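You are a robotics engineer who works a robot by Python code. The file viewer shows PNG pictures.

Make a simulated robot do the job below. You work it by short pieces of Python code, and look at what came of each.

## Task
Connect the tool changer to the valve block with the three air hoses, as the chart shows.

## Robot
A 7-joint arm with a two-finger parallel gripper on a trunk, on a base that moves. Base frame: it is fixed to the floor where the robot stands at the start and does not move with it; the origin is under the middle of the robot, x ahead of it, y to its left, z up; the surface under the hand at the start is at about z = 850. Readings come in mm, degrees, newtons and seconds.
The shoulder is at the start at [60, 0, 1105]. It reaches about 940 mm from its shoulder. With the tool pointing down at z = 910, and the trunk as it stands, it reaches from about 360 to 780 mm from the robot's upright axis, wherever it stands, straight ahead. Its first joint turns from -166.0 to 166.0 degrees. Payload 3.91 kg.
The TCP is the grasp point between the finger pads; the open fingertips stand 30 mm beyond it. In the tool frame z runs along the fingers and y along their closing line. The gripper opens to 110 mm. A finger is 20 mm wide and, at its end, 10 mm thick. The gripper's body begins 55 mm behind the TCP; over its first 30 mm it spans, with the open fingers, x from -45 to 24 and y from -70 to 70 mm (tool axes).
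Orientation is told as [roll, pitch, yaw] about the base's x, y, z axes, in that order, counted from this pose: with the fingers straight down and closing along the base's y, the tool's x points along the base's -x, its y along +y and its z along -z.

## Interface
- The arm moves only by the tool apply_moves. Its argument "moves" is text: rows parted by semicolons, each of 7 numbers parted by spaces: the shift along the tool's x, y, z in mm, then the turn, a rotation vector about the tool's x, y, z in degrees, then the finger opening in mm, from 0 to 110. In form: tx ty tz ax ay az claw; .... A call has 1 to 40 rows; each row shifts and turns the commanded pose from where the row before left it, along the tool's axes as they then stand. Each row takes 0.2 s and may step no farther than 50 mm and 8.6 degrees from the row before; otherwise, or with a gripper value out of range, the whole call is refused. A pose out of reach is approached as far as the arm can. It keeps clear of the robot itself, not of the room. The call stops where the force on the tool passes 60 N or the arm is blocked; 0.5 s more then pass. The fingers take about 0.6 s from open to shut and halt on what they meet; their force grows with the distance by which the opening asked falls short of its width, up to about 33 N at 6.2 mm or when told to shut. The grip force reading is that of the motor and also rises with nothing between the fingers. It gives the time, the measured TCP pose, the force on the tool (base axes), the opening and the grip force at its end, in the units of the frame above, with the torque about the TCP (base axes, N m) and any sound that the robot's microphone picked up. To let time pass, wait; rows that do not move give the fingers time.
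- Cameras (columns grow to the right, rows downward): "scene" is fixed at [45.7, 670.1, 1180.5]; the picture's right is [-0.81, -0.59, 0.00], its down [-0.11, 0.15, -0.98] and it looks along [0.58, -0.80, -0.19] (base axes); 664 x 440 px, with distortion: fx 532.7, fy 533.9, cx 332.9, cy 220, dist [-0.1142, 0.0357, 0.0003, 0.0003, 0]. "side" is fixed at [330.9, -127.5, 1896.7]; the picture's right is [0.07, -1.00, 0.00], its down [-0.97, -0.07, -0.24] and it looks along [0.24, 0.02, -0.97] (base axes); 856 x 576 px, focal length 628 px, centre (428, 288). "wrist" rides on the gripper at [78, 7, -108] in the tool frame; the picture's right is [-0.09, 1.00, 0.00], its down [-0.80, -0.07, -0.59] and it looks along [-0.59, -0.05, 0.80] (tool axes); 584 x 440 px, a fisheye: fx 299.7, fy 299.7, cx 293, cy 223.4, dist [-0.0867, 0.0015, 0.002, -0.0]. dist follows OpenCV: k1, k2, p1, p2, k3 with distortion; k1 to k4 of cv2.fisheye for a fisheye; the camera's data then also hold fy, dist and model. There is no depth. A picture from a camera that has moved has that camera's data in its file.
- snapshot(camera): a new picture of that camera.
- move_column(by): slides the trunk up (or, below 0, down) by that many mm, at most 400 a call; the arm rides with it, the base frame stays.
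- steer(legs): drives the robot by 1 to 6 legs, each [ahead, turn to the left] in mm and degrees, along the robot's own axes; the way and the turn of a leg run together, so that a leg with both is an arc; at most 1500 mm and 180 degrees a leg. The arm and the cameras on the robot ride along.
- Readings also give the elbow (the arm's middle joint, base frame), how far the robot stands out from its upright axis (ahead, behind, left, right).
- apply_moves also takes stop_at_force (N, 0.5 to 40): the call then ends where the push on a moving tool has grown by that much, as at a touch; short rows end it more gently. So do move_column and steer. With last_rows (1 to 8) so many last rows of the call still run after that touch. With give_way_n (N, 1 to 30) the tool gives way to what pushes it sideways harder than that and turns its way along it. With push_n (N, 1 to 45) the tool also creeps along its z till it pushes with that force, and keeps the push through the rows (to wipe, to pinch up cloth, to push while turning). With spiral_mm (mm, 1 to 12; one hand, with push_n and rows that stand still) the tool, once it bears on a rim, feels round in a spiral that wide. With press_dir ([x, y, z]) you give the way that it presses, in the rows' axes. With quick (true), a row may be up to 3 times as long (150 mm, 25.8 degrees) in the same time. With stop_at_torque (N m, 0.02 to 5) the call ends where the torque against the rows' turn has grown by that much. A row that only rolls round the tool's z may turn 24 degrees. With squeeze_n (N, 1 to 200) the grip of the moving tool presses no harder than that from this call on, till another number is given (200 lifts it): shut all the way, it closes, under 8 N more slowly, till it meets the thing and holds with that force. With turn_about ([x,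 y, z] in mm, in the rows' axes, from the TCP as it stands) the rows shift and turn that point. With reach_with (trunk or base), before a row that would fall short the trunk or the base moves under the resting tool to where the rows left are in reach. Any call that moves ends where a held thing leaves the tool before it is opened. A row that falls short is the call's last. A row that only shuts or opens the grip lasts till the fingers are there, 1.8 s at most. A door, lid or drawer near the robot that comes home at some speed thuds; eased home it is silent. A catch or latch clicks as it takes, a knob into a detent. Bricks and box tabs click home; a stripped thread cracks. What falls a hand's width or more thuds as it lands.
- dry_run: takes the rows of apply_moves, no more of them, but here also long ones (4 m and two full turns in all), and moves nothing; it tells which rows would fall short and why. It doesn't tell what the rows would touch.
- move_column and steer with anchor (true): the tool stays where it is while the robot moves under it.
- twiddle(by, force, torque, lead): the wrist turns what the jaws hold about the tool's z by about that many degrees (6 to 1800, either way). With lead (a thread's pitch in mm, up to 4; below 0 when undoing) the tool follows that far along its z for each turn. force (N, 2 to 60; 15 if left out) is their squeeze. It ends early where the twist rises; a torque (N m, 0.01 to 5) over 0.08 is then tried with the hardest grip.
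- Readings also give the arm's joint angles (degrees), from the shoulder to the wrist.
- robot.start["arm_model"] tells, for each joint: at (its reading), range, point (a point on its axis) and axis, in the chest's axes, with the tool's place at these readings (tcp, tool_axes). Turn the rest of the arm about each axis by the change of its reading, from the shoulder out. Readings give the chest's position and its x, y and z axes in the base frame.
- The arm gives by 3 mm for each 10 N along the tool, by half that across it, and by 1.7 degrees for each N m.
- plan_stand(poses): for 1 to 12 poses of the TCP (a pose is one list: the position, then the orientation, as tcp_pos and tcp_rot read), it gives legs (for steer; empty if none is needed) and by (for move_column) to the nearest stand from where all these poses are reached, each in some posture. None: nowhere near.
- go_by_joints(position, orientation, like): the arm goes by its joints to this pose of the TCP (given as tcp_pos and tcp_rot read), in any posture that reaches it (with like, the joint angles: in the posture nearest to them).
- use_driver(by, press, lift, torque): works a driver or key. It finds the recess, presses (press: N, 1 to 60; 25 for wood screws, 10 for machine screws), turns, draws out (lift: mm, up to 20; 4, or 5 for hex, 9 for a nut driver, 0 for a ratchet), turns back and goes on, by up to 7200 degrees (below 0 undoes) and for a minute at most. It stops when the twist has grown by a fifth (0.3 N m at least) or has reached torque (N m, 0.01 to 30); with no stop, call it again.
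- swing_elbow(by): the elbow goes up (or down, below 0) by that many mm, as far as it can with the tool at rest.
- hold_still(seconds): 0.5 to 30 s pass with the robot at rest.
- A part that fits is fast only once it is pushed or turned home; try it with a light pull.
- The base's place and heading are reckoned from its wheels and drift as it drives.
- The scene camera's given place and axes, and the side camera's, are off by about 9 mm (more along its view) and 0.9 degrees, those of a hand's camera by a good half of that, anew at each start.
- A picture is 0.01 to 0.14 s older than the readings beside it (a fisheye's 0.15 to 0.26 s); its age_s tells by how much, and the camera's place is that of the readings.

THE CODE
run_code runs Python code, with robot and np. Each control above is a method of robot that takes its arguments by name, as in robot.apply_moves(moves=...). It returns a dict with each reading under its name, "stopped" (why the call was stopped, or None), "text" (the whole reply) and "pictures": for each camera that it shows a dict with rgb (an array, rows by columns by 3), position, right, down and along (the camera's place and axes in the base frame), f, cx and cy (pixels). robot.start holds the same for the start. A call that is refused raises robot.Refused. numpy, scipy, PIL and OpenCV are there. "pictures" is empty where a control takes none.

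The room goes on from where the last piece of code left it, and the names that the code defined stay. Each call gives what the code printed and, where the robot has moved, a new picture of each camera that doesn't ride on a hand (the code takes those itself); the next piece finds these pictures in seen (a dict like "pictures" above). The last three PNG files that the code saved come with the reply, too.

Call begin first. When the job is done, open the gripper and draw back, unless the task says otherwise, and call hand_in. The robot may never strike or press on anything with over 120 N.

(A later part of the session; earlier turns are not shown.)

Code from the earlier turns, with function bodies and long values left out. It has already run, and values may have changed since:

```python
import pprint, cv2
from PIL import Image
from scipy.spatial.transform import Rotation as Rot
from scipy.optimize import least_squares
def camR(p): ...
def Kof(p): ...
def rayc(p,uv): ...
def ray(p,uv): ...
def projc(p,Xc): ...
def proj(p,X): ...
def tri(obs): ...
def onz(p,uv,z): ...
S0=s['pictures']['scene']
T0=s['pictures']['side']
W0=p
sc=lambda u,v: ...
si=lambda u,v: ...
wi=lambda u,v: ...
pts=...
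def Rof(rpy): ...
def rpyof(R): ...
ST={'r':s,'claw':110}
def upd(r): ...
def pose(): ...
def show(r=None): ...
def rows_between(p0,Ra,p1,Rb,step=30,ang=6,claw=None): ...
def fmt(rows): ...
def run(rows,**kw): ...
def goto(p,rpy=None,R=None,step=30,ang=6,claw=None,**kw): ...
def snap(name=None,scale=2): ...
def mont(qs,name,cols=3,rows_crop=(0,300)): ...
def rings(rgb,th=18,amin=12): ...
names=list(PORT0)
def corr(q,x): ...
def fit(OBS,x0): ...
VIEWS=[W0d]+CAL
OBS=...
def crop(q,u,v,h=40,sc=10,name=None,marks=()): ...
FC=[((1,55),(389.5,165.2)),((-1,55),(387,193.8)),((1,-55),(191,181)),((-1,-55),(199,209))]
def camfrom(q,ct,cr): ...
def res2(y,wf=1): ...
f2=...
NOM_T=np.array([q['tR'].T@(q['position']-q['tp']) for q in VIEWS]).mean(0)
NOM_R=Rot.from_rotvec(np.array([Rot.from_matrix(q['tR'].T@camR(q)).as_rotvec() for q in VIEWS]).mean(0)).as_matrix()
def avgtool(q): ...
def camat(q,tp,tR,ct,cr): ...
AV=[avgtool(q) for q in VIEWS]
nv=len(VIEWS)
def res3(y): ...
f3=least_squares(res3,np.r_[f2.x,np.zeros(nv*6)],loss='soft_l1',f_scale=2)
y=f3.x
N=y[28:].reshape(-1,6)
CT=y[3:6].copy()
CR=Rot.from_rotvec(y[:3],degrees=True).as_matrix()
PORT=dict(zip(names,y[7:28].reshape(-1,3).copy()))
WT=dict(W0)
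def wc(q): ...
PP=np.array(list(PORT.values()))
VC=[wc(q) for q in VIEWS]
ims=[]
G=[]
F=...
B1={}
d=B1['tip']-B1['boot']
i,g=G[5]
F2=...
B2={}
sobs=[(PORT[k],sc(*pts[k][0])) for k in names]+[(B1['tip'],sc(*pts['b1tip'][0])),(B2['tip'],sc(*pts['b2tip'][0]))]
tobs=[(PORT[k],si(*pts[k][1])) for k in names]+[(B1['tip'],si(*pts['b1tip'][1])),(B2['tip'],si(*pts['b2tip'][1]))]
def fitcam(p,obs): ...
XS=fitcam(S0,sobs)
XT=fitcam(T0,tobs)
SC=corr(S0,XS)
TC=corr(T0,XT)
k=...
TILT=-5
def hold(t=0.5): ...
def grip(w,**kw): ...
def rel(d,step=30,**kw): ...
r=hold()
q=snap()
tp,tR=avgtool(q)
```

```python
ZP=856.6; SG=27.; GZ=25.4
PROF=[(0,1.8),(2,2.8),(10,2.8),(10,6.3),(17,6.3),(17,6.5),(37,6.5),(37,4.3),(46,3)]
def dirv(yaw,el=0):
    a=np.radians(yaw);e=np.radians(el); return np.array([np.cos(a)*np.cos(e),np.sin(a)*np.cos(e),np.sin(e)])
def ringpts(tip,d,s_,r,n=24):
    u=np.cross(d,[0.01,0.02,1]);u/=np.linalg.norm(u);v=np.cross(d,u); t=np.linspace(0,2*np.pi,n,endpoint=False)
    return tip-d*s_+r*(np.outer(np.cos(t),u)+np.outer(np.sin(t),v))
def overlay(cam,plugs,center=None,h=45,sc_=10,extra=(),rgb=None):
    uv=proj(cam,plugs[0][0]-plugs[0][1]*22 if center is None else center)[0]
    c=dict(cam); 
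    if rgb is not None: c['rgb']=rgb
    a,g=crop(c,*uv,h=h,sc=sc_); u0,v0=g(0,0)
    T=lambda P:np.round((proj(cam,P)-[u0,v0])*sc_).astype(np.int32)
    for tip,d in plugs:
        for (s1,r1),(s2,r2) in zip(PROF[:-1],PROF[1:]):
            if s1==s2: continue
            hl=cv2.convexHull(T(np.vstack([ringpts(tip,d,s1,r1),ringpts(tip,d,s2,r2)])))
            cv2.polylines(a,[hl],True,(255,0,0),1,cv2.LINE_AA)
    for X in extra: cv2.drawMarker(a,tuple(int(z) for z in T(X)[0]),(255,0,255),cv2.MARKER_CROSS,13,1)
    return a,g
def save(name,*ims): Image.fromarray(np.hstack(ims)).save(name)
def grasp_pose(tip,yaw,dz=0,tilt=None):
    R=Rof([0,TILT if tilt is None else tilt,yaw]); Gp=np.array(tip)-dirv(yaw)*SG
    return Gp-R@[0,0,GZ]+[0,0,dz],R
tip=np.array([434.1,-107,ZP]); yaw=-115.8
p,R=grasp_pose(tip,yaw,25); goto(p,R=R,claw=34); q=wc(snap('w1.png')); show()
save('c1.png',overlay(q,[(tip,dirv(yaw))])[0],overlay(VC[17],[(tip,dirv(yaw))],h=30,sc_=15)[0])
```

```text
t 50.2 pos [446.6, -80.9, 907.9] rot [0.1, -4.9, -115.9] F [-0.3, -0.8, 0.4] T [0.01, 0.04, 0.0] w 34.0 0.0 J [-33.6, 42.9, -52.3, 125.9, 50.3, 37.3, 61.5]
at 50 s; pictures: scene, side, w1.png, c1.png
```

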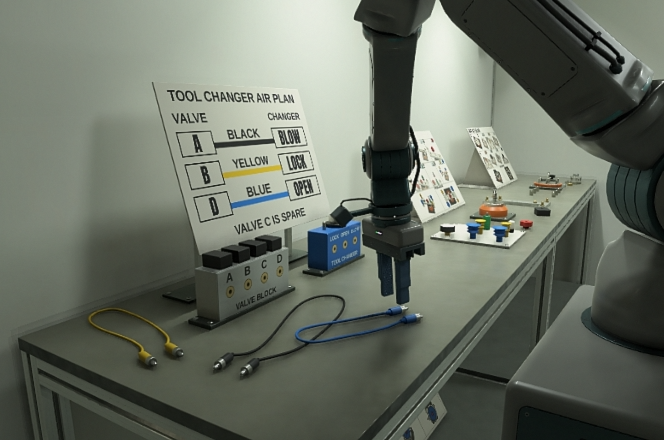

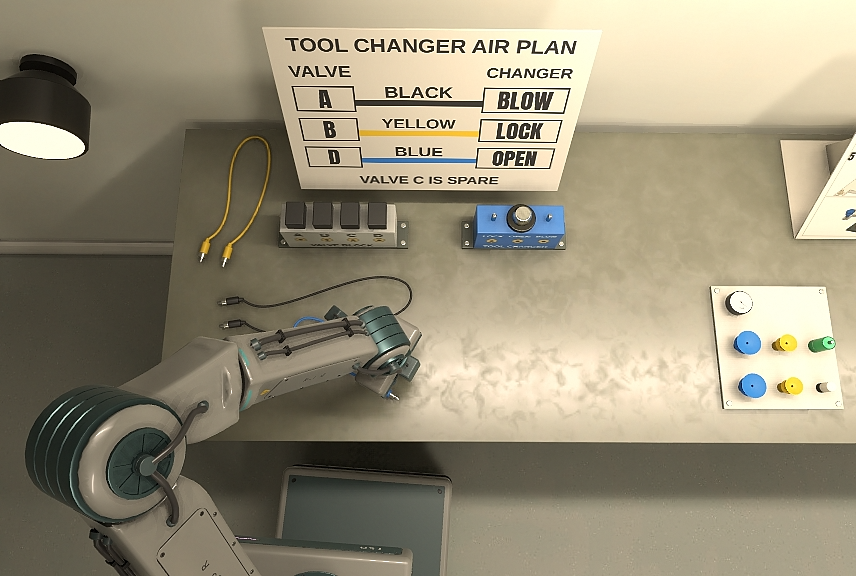

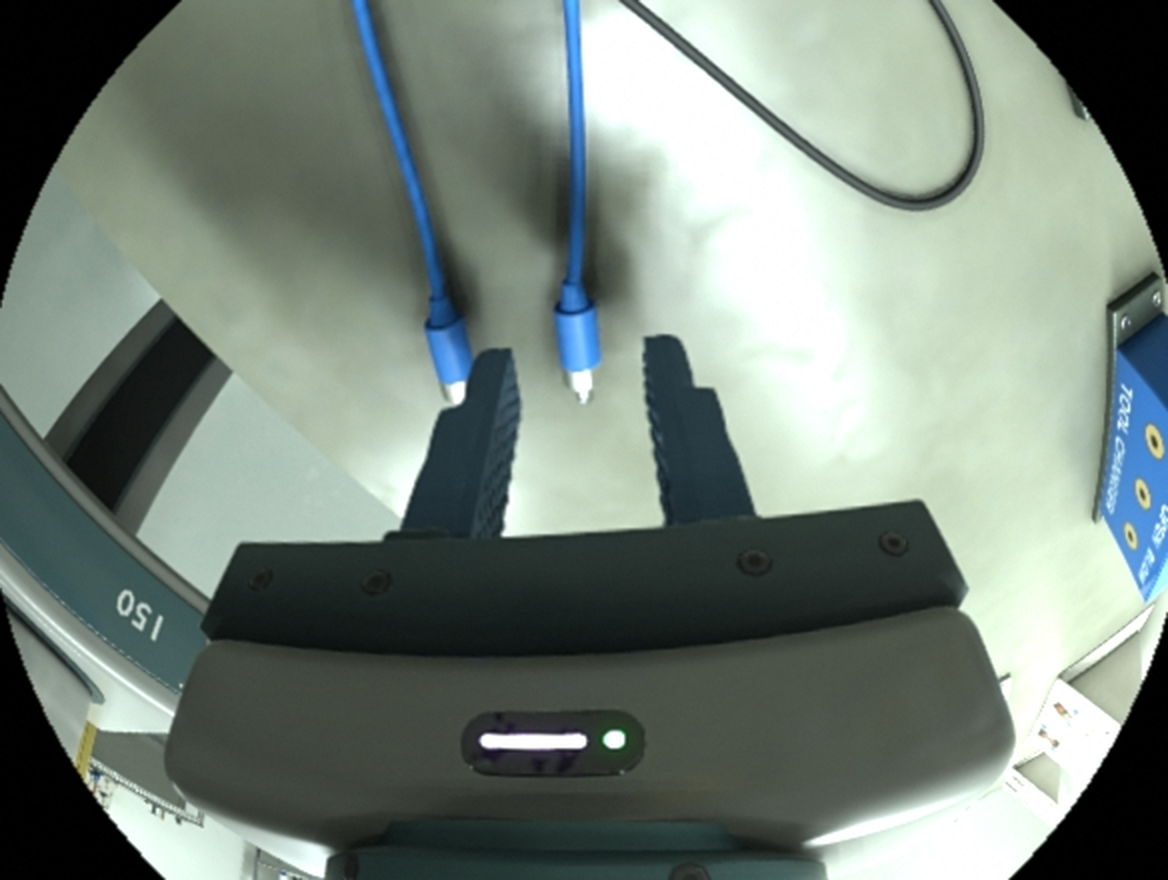

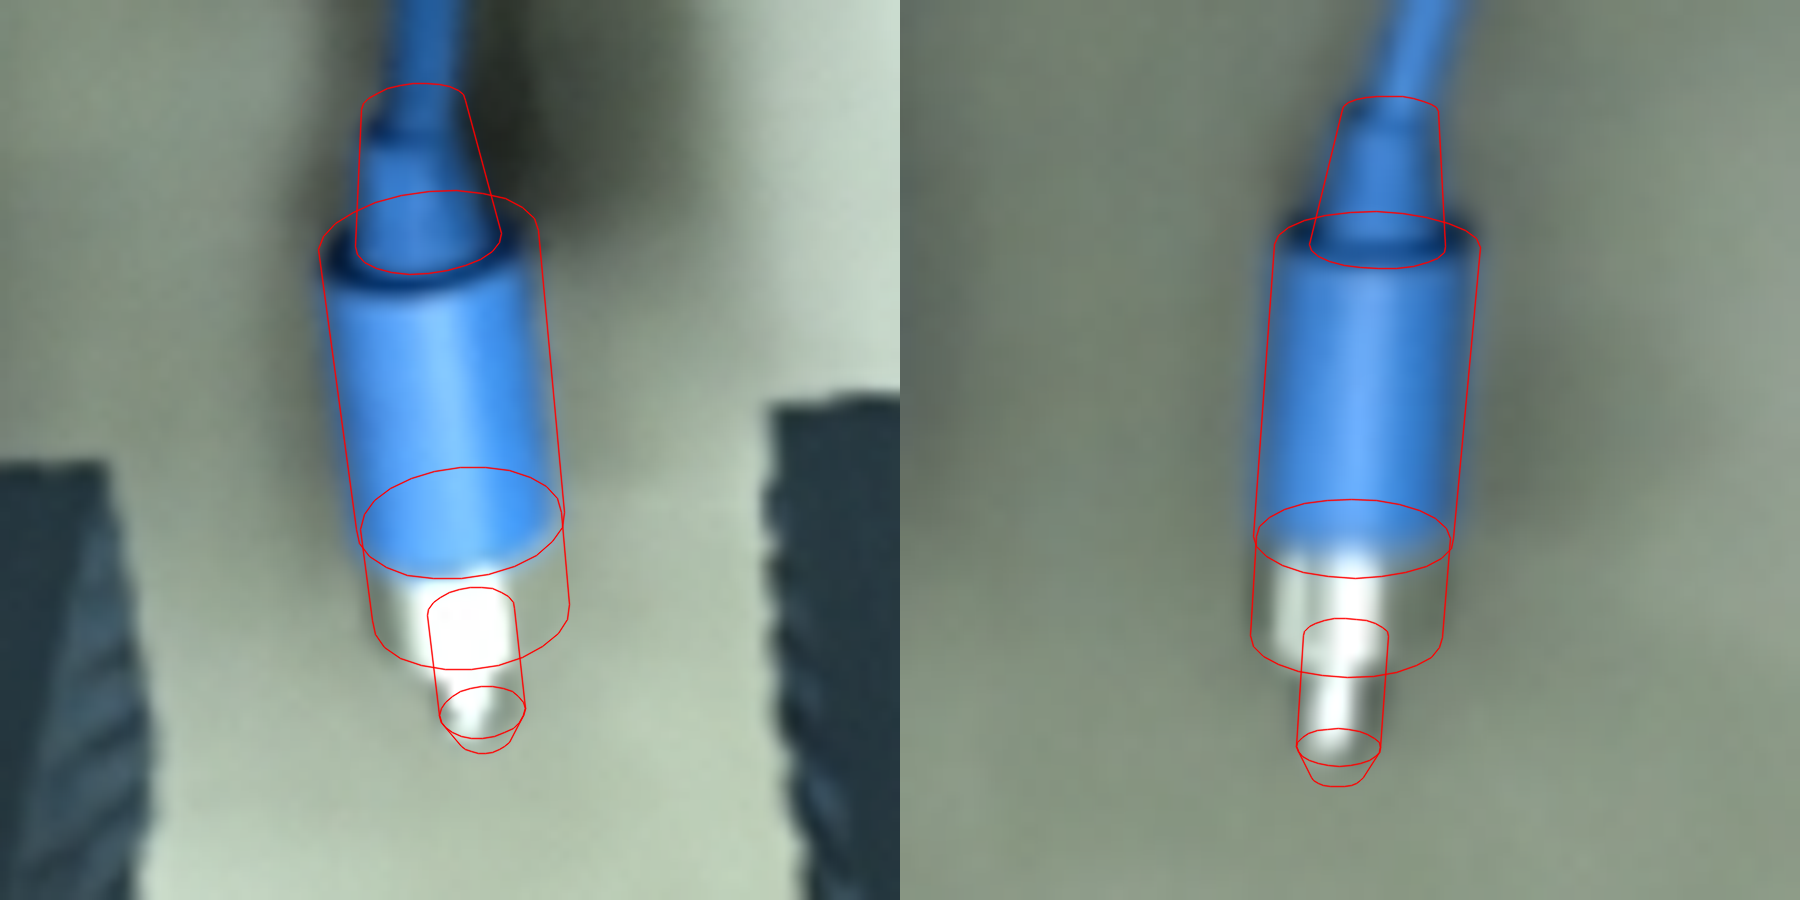

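```python
def pick(tip,yaw,w=30,lift=30):
    p,R=grasp_pose(tip,yaw,8); goto(p,R=R,claw=w,step=10,stop_at_force=6)
    q=wc(snap()); p,R=grasp_pose(tip,yaw,0)
    d=p-q['tp']; print('delta',d)
    r=rel(d,step=3,stop_at_force=3)
    q0=wc(snap()); print('at',q0['tp'],'want',p)
    r=grip(0); hold(); show()
    q1=wc(snap())
    rel([0,0,lift],step=10); q2=wc(snap()); show()
    return q0,q1,q2
TD=np.array([-np.cos(np.radians(5)),0,np.sin(np.radians(5))])  # plug axis in tool frame
print(Rof([0,TILT,0]).T@[1,0,0],TD)
TIPT=np.array([0,0,GZ])+TD*SG
def inhand(q,tt=None,td=None,**kw):
    c=dict(WT); c['rgb']=q['rgb']
    return overlay(c,[(TIPT if tt is None else tt,TD if td is None else td)],**kw)
q0,q1,q2=pick(tip,yaw)
save('c1.png',*[inhand(q,h=40,sc_=8)[0] for q in (q0,q1,q2)])
Image.fromarray(q2['rgb']).resize((1168,880),Image.LANCZOS).save('w1.png')
```

```text
[-1.    0.    0.09] [-1.    0.    0.09]
delta [-0.39 -0.31 -7.34]
at [446.87 -80.56 881.3 ] want [446.81 -80.7  881.9 ]
t 54.6 pos [447.2, -79.7, 881.8] rot [-0.2, -5.6, -115.8] F [0.2, -0.8, 0.3] T [0.01, 0.01, -0.01] w 11.8 33.0 J [-31.0, 45.6, -48.4, 125.7, 53.5, 34.6, 59.5]  
t 56.7 pos [446.1, -80.5, 912.2] rot [-0.2, -5.6, -115.8] F [0.7, 0.2, 0.1] T [0.03, 0.02, 0.0] w 11.8 33.2 J [-34.2, 42.7, -52.9, 125.8, 48.9, 37.8, 62.7]
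at 57 s; pictures: scene, side, c1.png, w1.png
```

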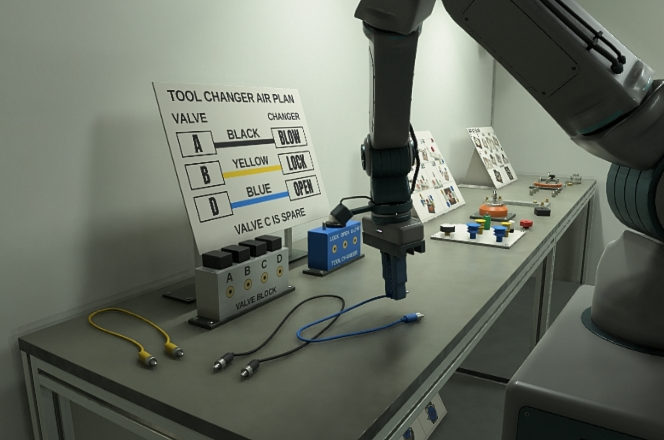

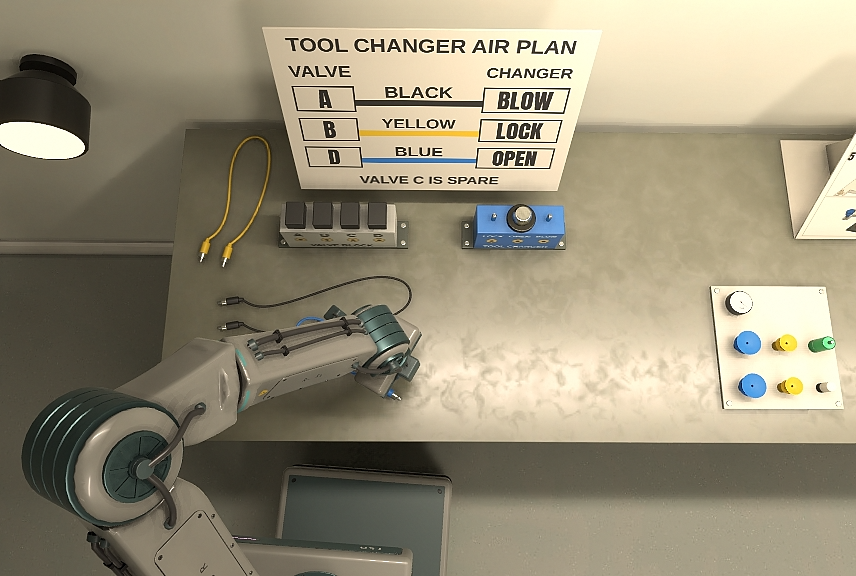

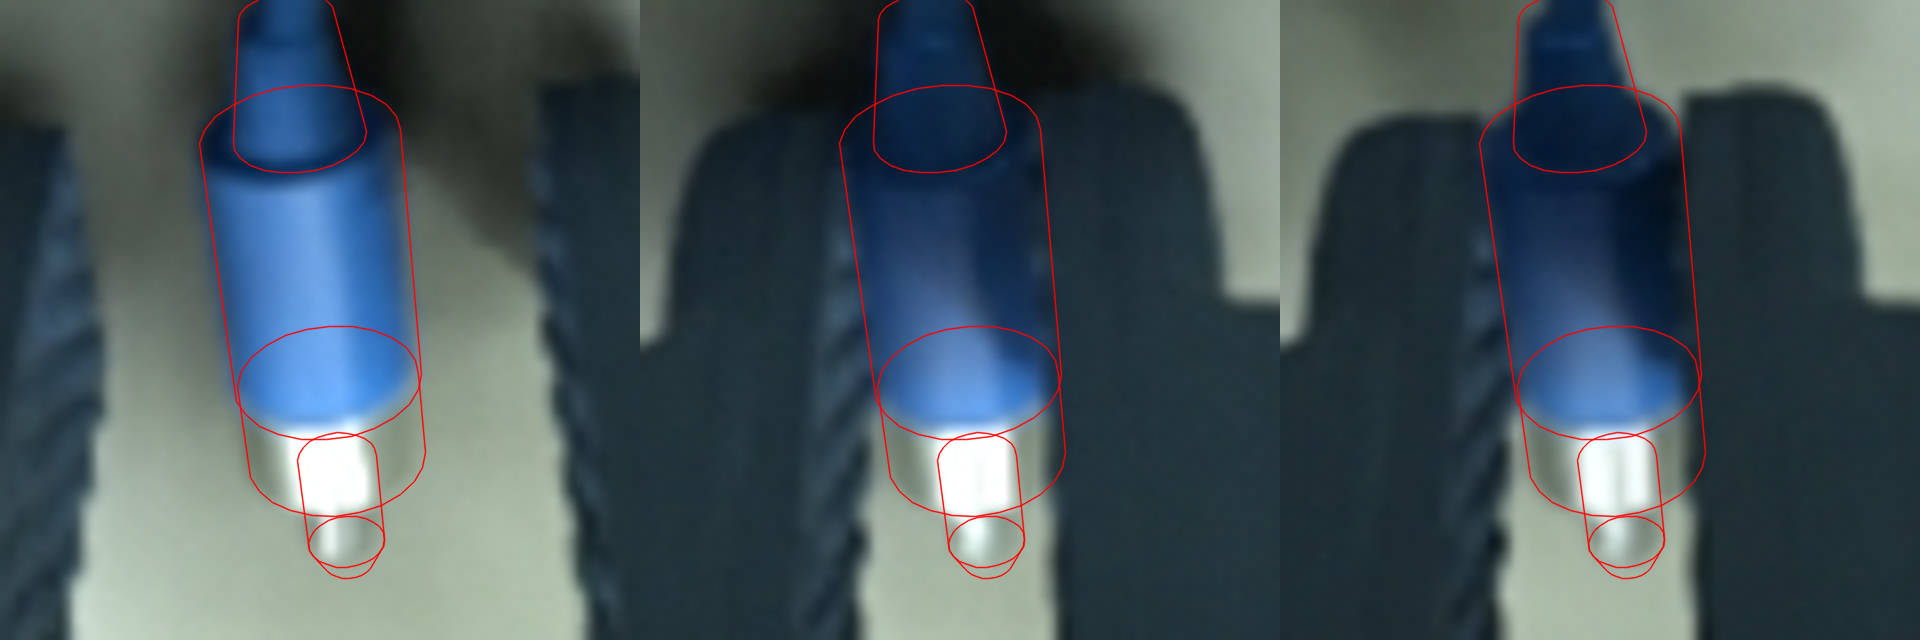

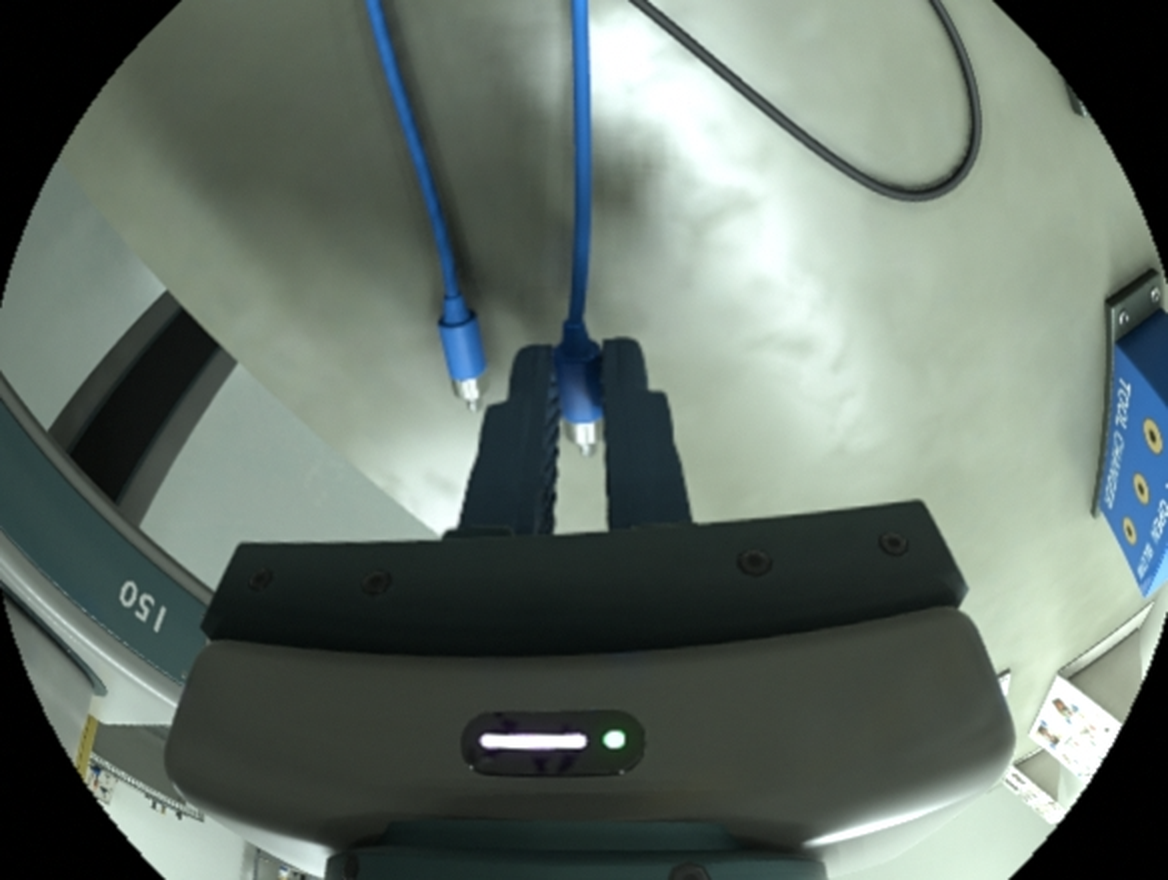

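```python
YP=3.97; NP=dirv(YP); LP=dirv(YP+90)
def sethand(q1,tip,yaw):
    # plug in tool frame from the pose at which it was gripped
    tt=q1['tR'].T@(tip-q1['tp']); td=q1['tR'].T@dirv(yaw); tt[1]=-0.4; td[1]=0
    return tt,td/np.linalg.norm(td)
tt,td=sethand(q1,tip,yaw); print(tt,td,sethand(q0,tip,yaw))
tt=(tt+sethand(q0,tip,yaw)[0])/2
def port_pose(name,gap,tt,td,dl=0,dz=0):
    tl=-np.degrees(np.arcsin(td[2])); R=Rof([0,tl,YP])
    return PORT[name]-NP*gap+LP*dl+[0,0,dz]-R@tt,R
def view(name='si.png'):
    a=robot.snapshot(camera='side')['pictures']['side']['rgb']; b=robot.snapshot(camera='scene')['pictures']['scene']['rgb']
    A=np.array(Image.fromarray(a[120:450,160:600]).resize((880,660),Image.LANCZOS)); B=np.array(Image.fromarray(b[190:410,70:440]).resize((1110,660),Image.LANCZOS))
    save(name,A,B); return a,b
def wsave(q,name='w1.png'): Image.fromarray(q['rgb'][:330]).resize((1168,660),Image.LANCZOS).save(name)
goto([500,-95,930],[0,-5.6,-70],step=12,ang=5)
goto([555,-65,930],[0,-5.6,-25],step=12,ang=5); view('si0.png')
p,R=port_pose('D',25,tt,td); goto(p,R=R,step=10,ang=5); q=wc(snap()); show(); wsave(q); view()
```

```text
[-26.93  -0.4   28.  ] [-1.   0.   0.1] (array([-27.1 ,  -0.4 ,  27.16]), array([-1.  ,  0.  ,  0.09]))
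t 63.6 pos [602.1, -39.1, 923.1] rot [0.1, -5.4, 4.1] F [0.5, 0.0, -0.3] T [0.02, -0.01, 0.0] w 11.8 33.3 J [-10.0, 41.2, -19.7, 100.8, 23.6, 36.4, -27.3]
at 64 s; pictures: scene, side, si0.png, w1.png, si.png
```

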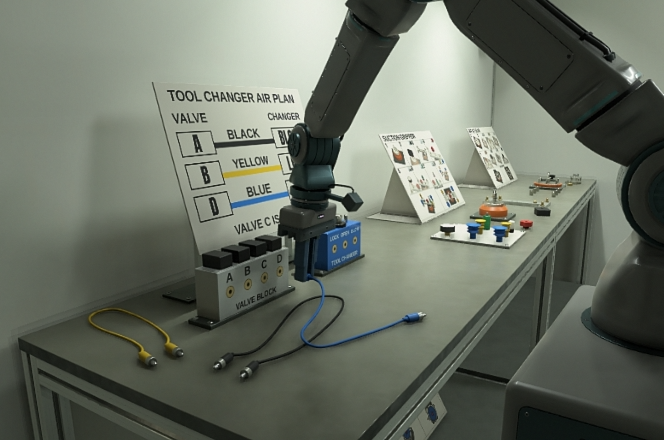

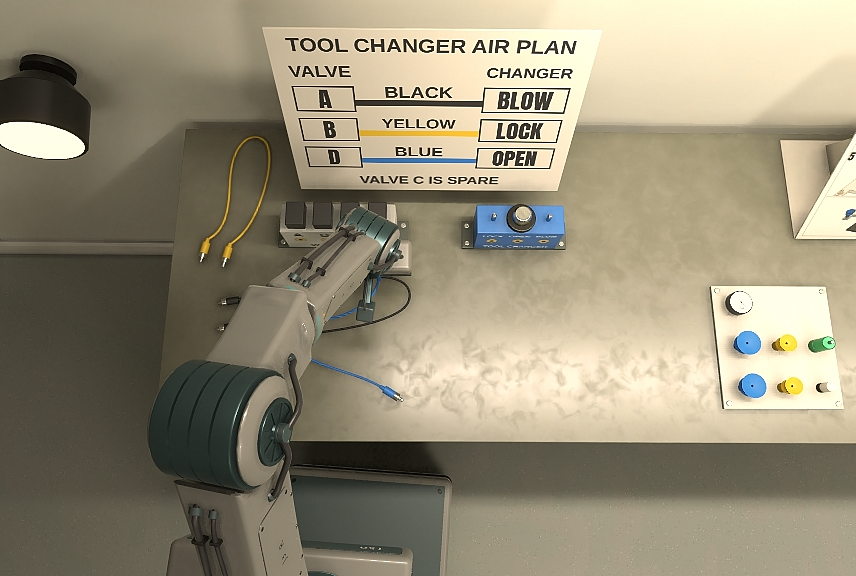

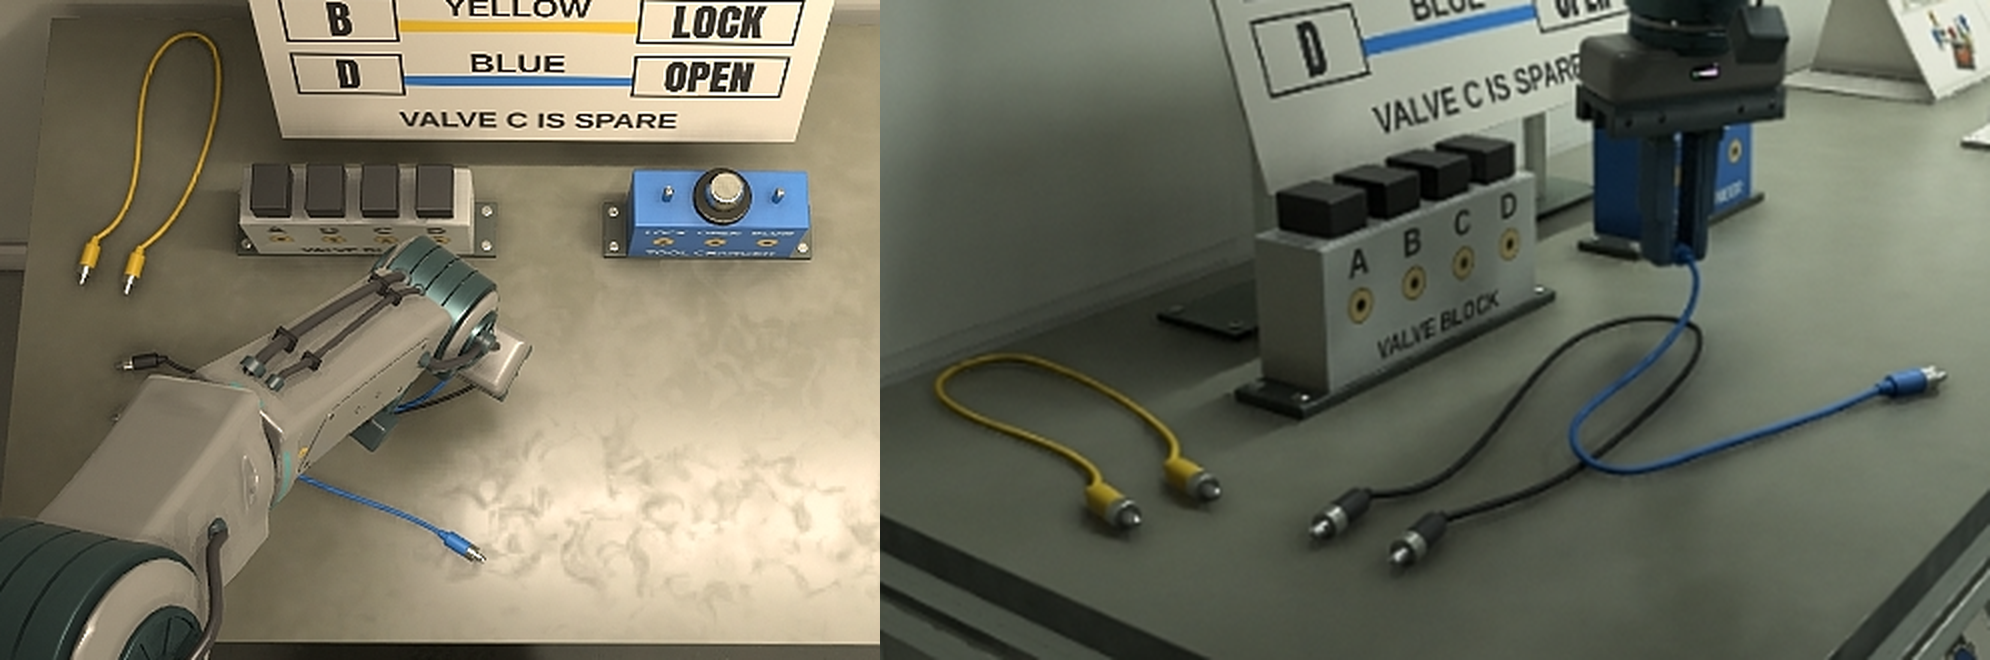

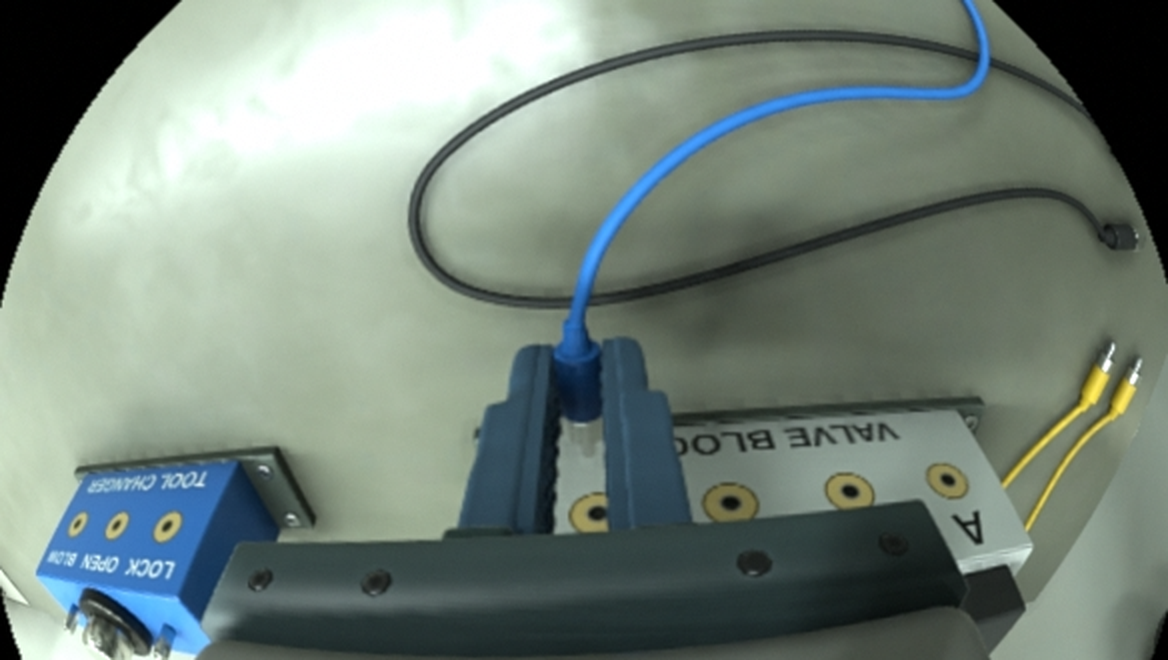

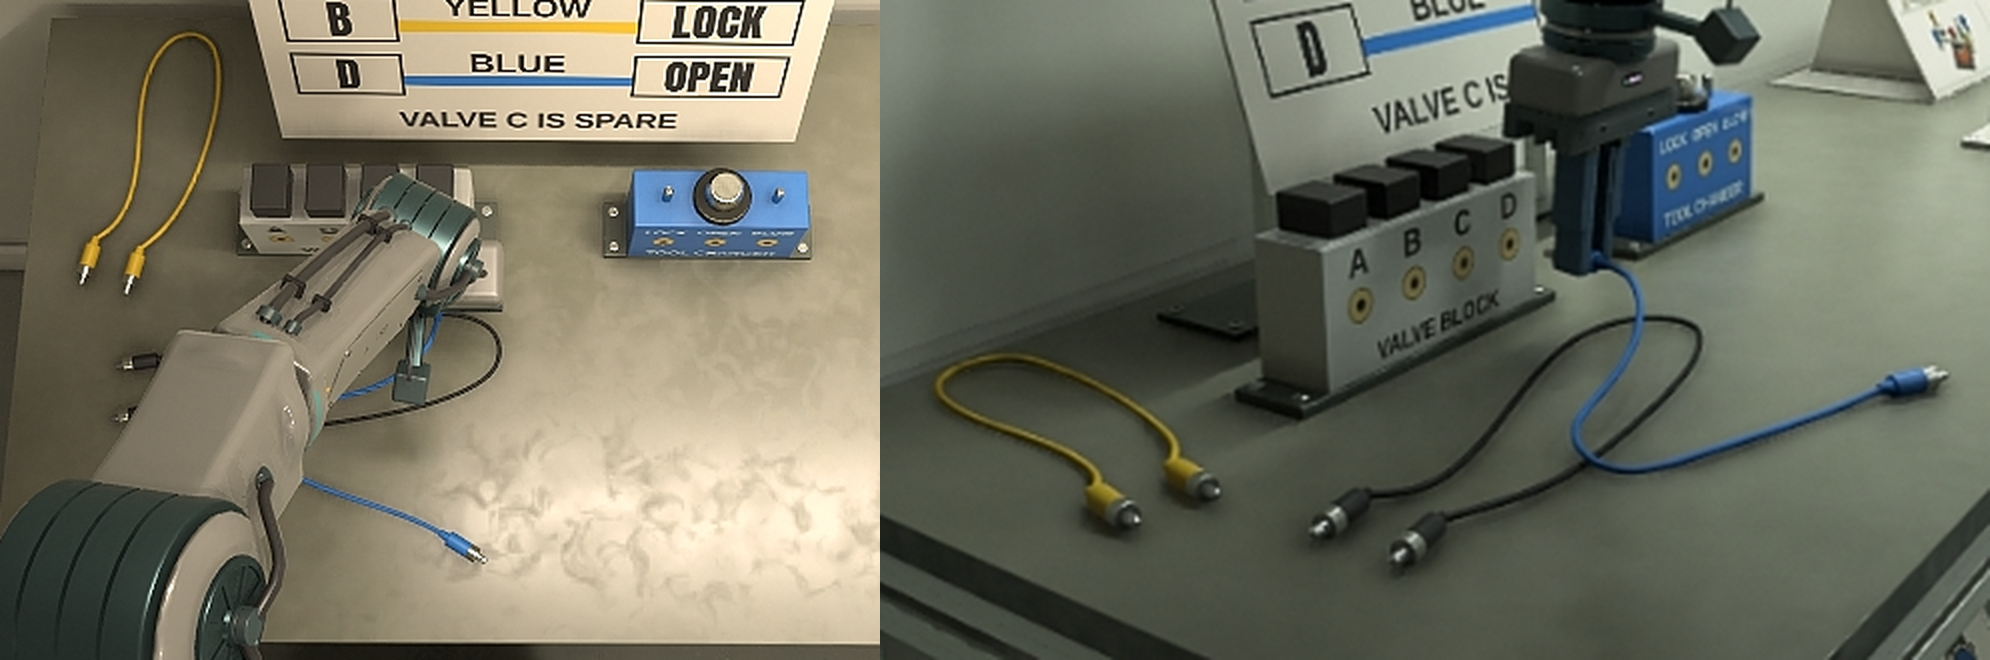

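```python
def locate(q,verbose=True):
    rg=rings(q['rgb']); obs=[]
    for k,X in PORT.items():
        if len(rg)==0: break
        uv=proj(q,X)[0]; d=np.linalg.norm(rg[:,:2]-uv,axis=1); j=d.argmin()
        hl=cv2.convexHull(proj(q,ringpts(X,NP,0,8.6)).astype(np.float32)); ar=cv2.contourArea(hl)
        if d[j]<4:
            ok=0.8<rg[j,2]/ar<1.25 and rg[j,3]>0.97 and d[j]<3
            if verbose: print(k,rg[j,:2]-uv,round(rg[j,2]/ar,2),ok)
            if ok: obs.append((X,rg[j,:2]))
    def mk(x): return camat(q,q['tp']+x[:3],Rot.from_rotvec(x[3:],degrees=True).as_matrix()@q['tR'],CT,CR)
    if not obs: return q
    f=least_squares(lambda x:np.r_[np.concatenate([(proj(mk(x),X)[0]-uv)/0.2 for X,uv in obs]),x[:3]/.55,x[3:]/.08],np.zeros(6),loss='soft_l1',f_scale=2)
    if verbose: print('corr',f.x[:3])
    return mk(f.x)
def offs(q,name):
    e=q['tp']+q['tR']@tt-PORT[name]; d=q['tR']@td
    o=np.array([e@NP,e@LP,e[2]]); print(name,'tip along,left,up',o,'axis yaw,el',round(np.degrees(np.arctan2(d[1],d[0]))-YP,2),round(np.degrees(np.arcsin(d[2])),2)); return o
def portview(q,name,h=40,sc_=10):
    tipw=q['tp']+q['tR']@tt
    return overlay(q,[(tipw,q['tR']@td)],center=tipw+NP*-5,h=h,sc_=sc_,extra=[PORT[name]]+list(ringpts(PORT[name],NP,0,8.6,8)))[0]
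q=locate(q); o=offs(q,'D')
rel(NP*(-6-o[0])-LP*o[1]-np.array([0,0,o[2]]),step=4,stop_at_force=4)
q=locate(wc(snap())); o=offs(q,'D'); show()
save('c1.png',portview(q,'D'),crop(q,*proj(q,q['tp']+q['tR']@tt-NP*5)[0],h=40)[0]); view()
```

```text
A [-0.48 -0.6 ] 1.05 True
B [-0.61 -1.18] 1.02 True
C [-0.21 -1.33] 0.96 True
LOCK [ 0.86 -0.63] 0.76 False
OPEN [ 0.73 -0.59] 0.64 False
BLOW [ 0.63 -0.36] 0.4 False
corr [0.16 0.05 0.94]
D tip along,left,up [-25.37  -1.01   0.3 ] axis yaw,el 0.22 -0.06
A [0.03 0.18] 1.05 True
B [0.27 0.28] 1.08 True
C [ 0.74 -0.  ] 0.96 True
LOCK [ 0.76 -0.07] 0.74 False
OPEN [ 0.71 -0.11] 0.58 False
BLOW [ 0.55 -0.11] 0.34 False
corr [-0.35 -0.5   0.27]
D tip along,left,up [-6.22 -0.05 -0.13] axis yaw,el 0.17 -0.11
t 65.5 pos [621.5, -36.8, 923.3] rot [0.1, -5.4, 4.1] F [0.0, 0.7, 0.6] T [-0.01, -0.01, 0.0] w 11.8 32.3 J [-10.0, 43.4, -19.8, 96.4, 23.3, 38.7, -26.0]
at 65 s; pictures: scene, side, c1.png, si.png
```

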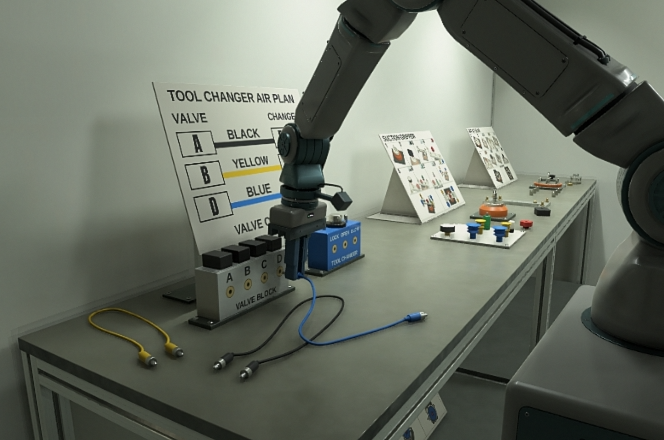

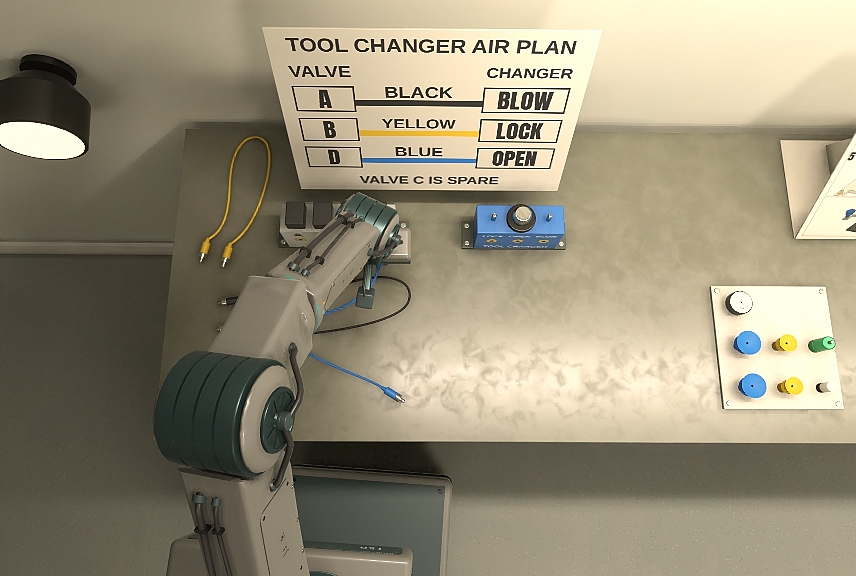

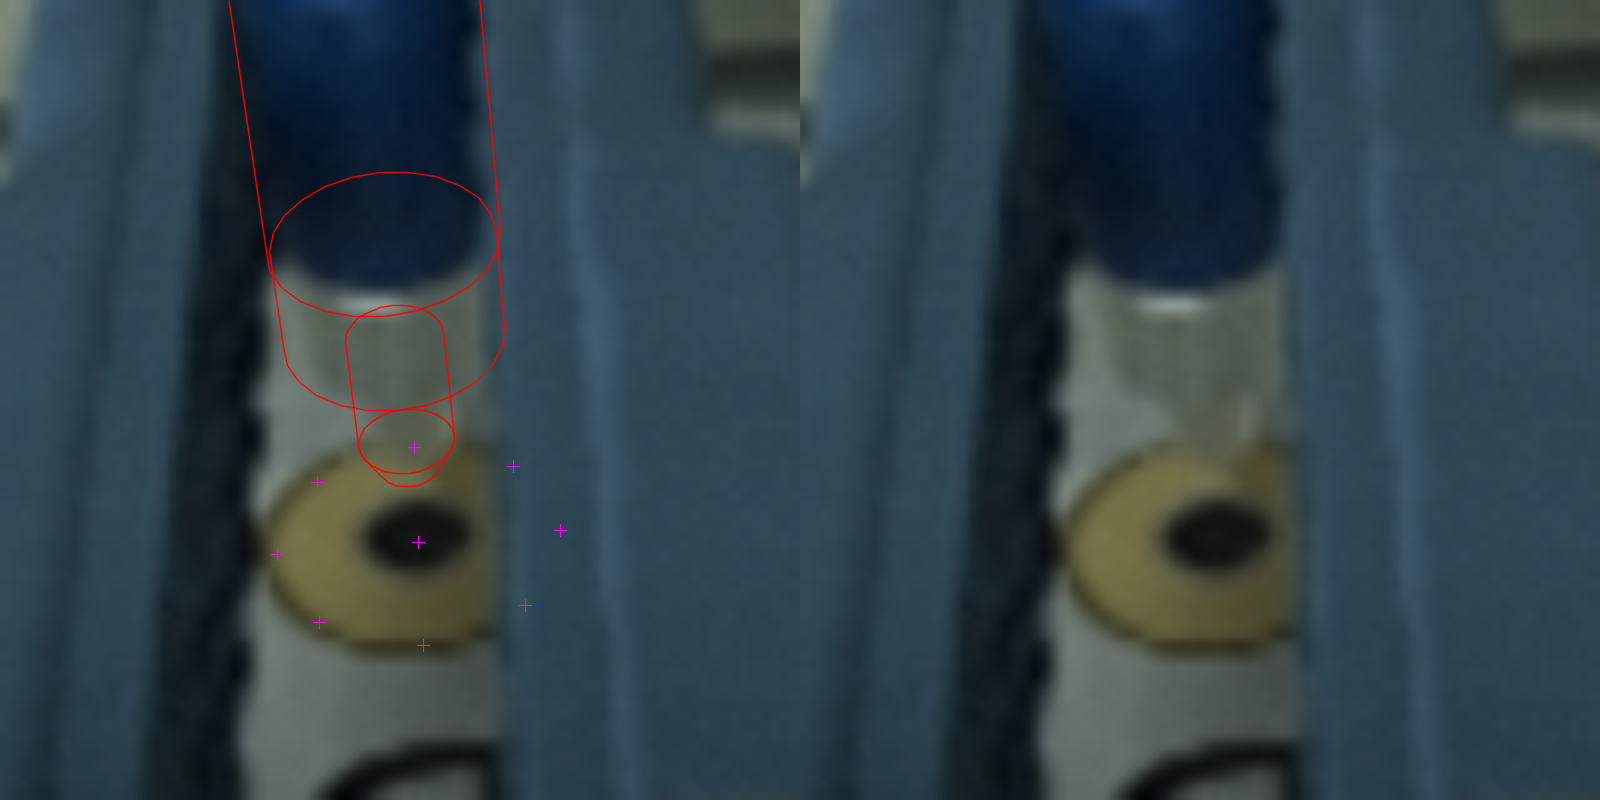

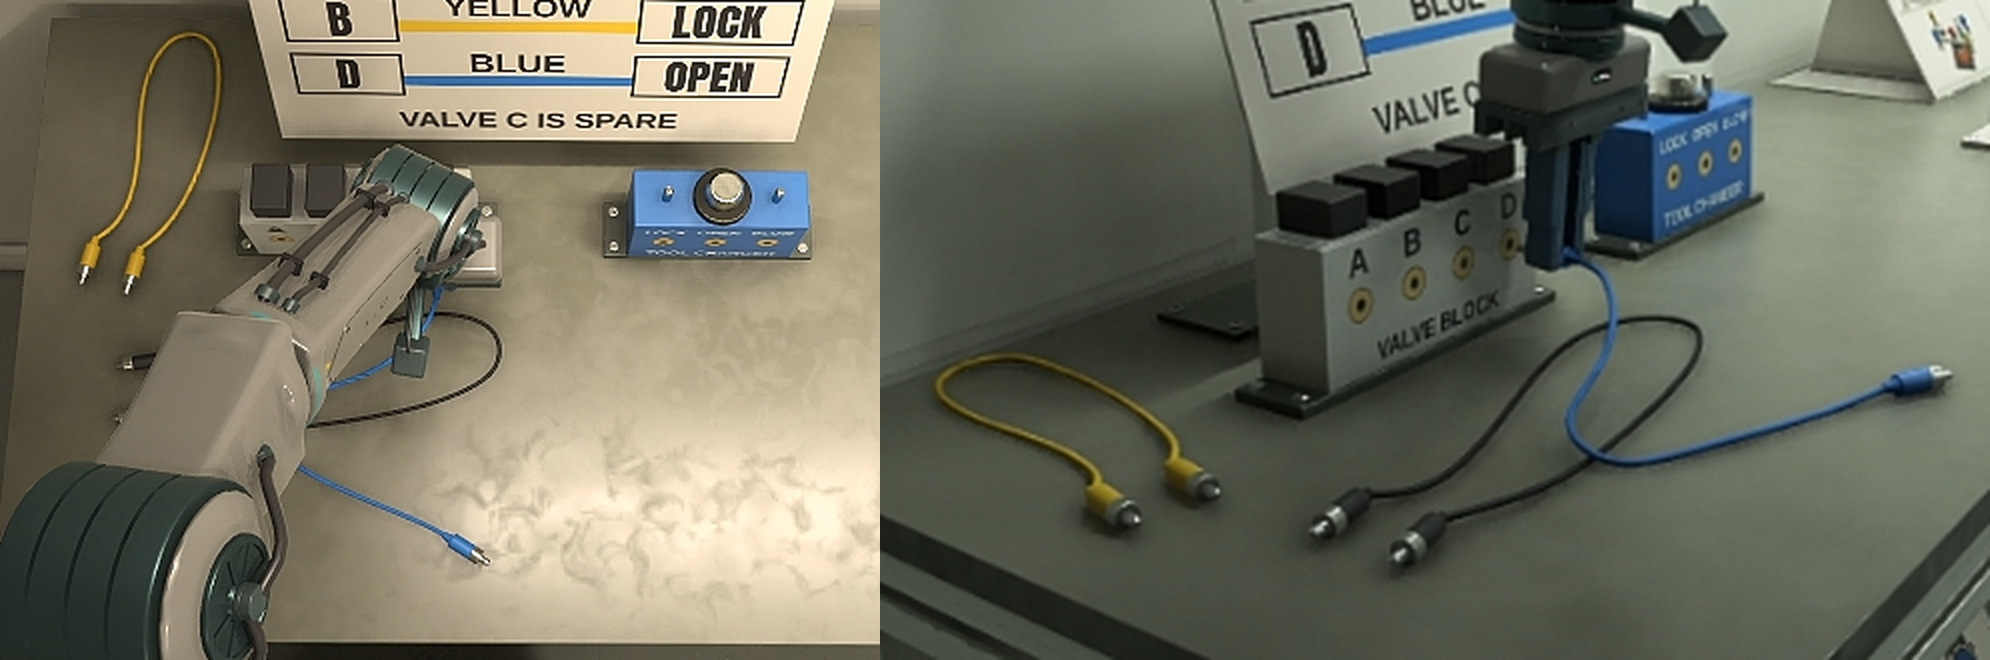

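```python
def extra(r):
    known=('time','tcp_pos','tcp_rot','ft_force','wrist_torque','grip_width','grip_force','joint angles','elbow','joints allow','trunk travel','robot x','stands out','chest')
    t=[l for l in r['text'].split('\n') if not l.startswith(known)]
    if t: print('  >>',' | '.join(t))
r=rel(NP*17,step=1,stop_at_force=8); show(); extra(r)
r=hold(); show(); extra(r)
q=locate(wc(snap()),False); o=offs(q,'D')
save('c1.png',portview(q,'D'),crop(q,*proj(q,q['tp']+q['tR']@tt-NP*5)[0],h=40)[0])
```

```text
STOPPED stopped in row 11: the force on the tool changed by as much as was asked; the commanded pose now lies on the row's line, as far along as the tool got
t 68.1 pos [629.5, -37.3, 925.8] rot [0.0, -5.8, 4.1] F [0.1, 0.6, 1.9] T [-0.02, -0.1, 0.0] w 11.8 33.2 J [-9.9, 44.1, -19.8, 94.7, 23.2, 39.4, -25.6] STOP stopped in row 11: the force on the tool changed by as much as was asked; the commanded pose now lies on the row's line, as far along as the tool got
  >> stopped in row 11: the force on the tool changed by as much as was asked; the commanded pose now lies on the row's line, as far along as the tool got
t 68.6 pos [629.5, -37.3, 925.8] rot [0.0, -5.8, 4.1] F [0.8, -0.2, 1.9] T [0.0, -0.09, -0.01] w 11.8 32.8 J [-9.9, 44.1, -19.8, 94.7, 23.2, 39.4, -25.6]  
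  >> mean force: [0.7, -0.37, 2.62]
D tip along,left,up [ 1.49 -0.64  1.38] axis yaw,el 0.09 0.19
at 69 s; pictures: scene, side, c1.png
```

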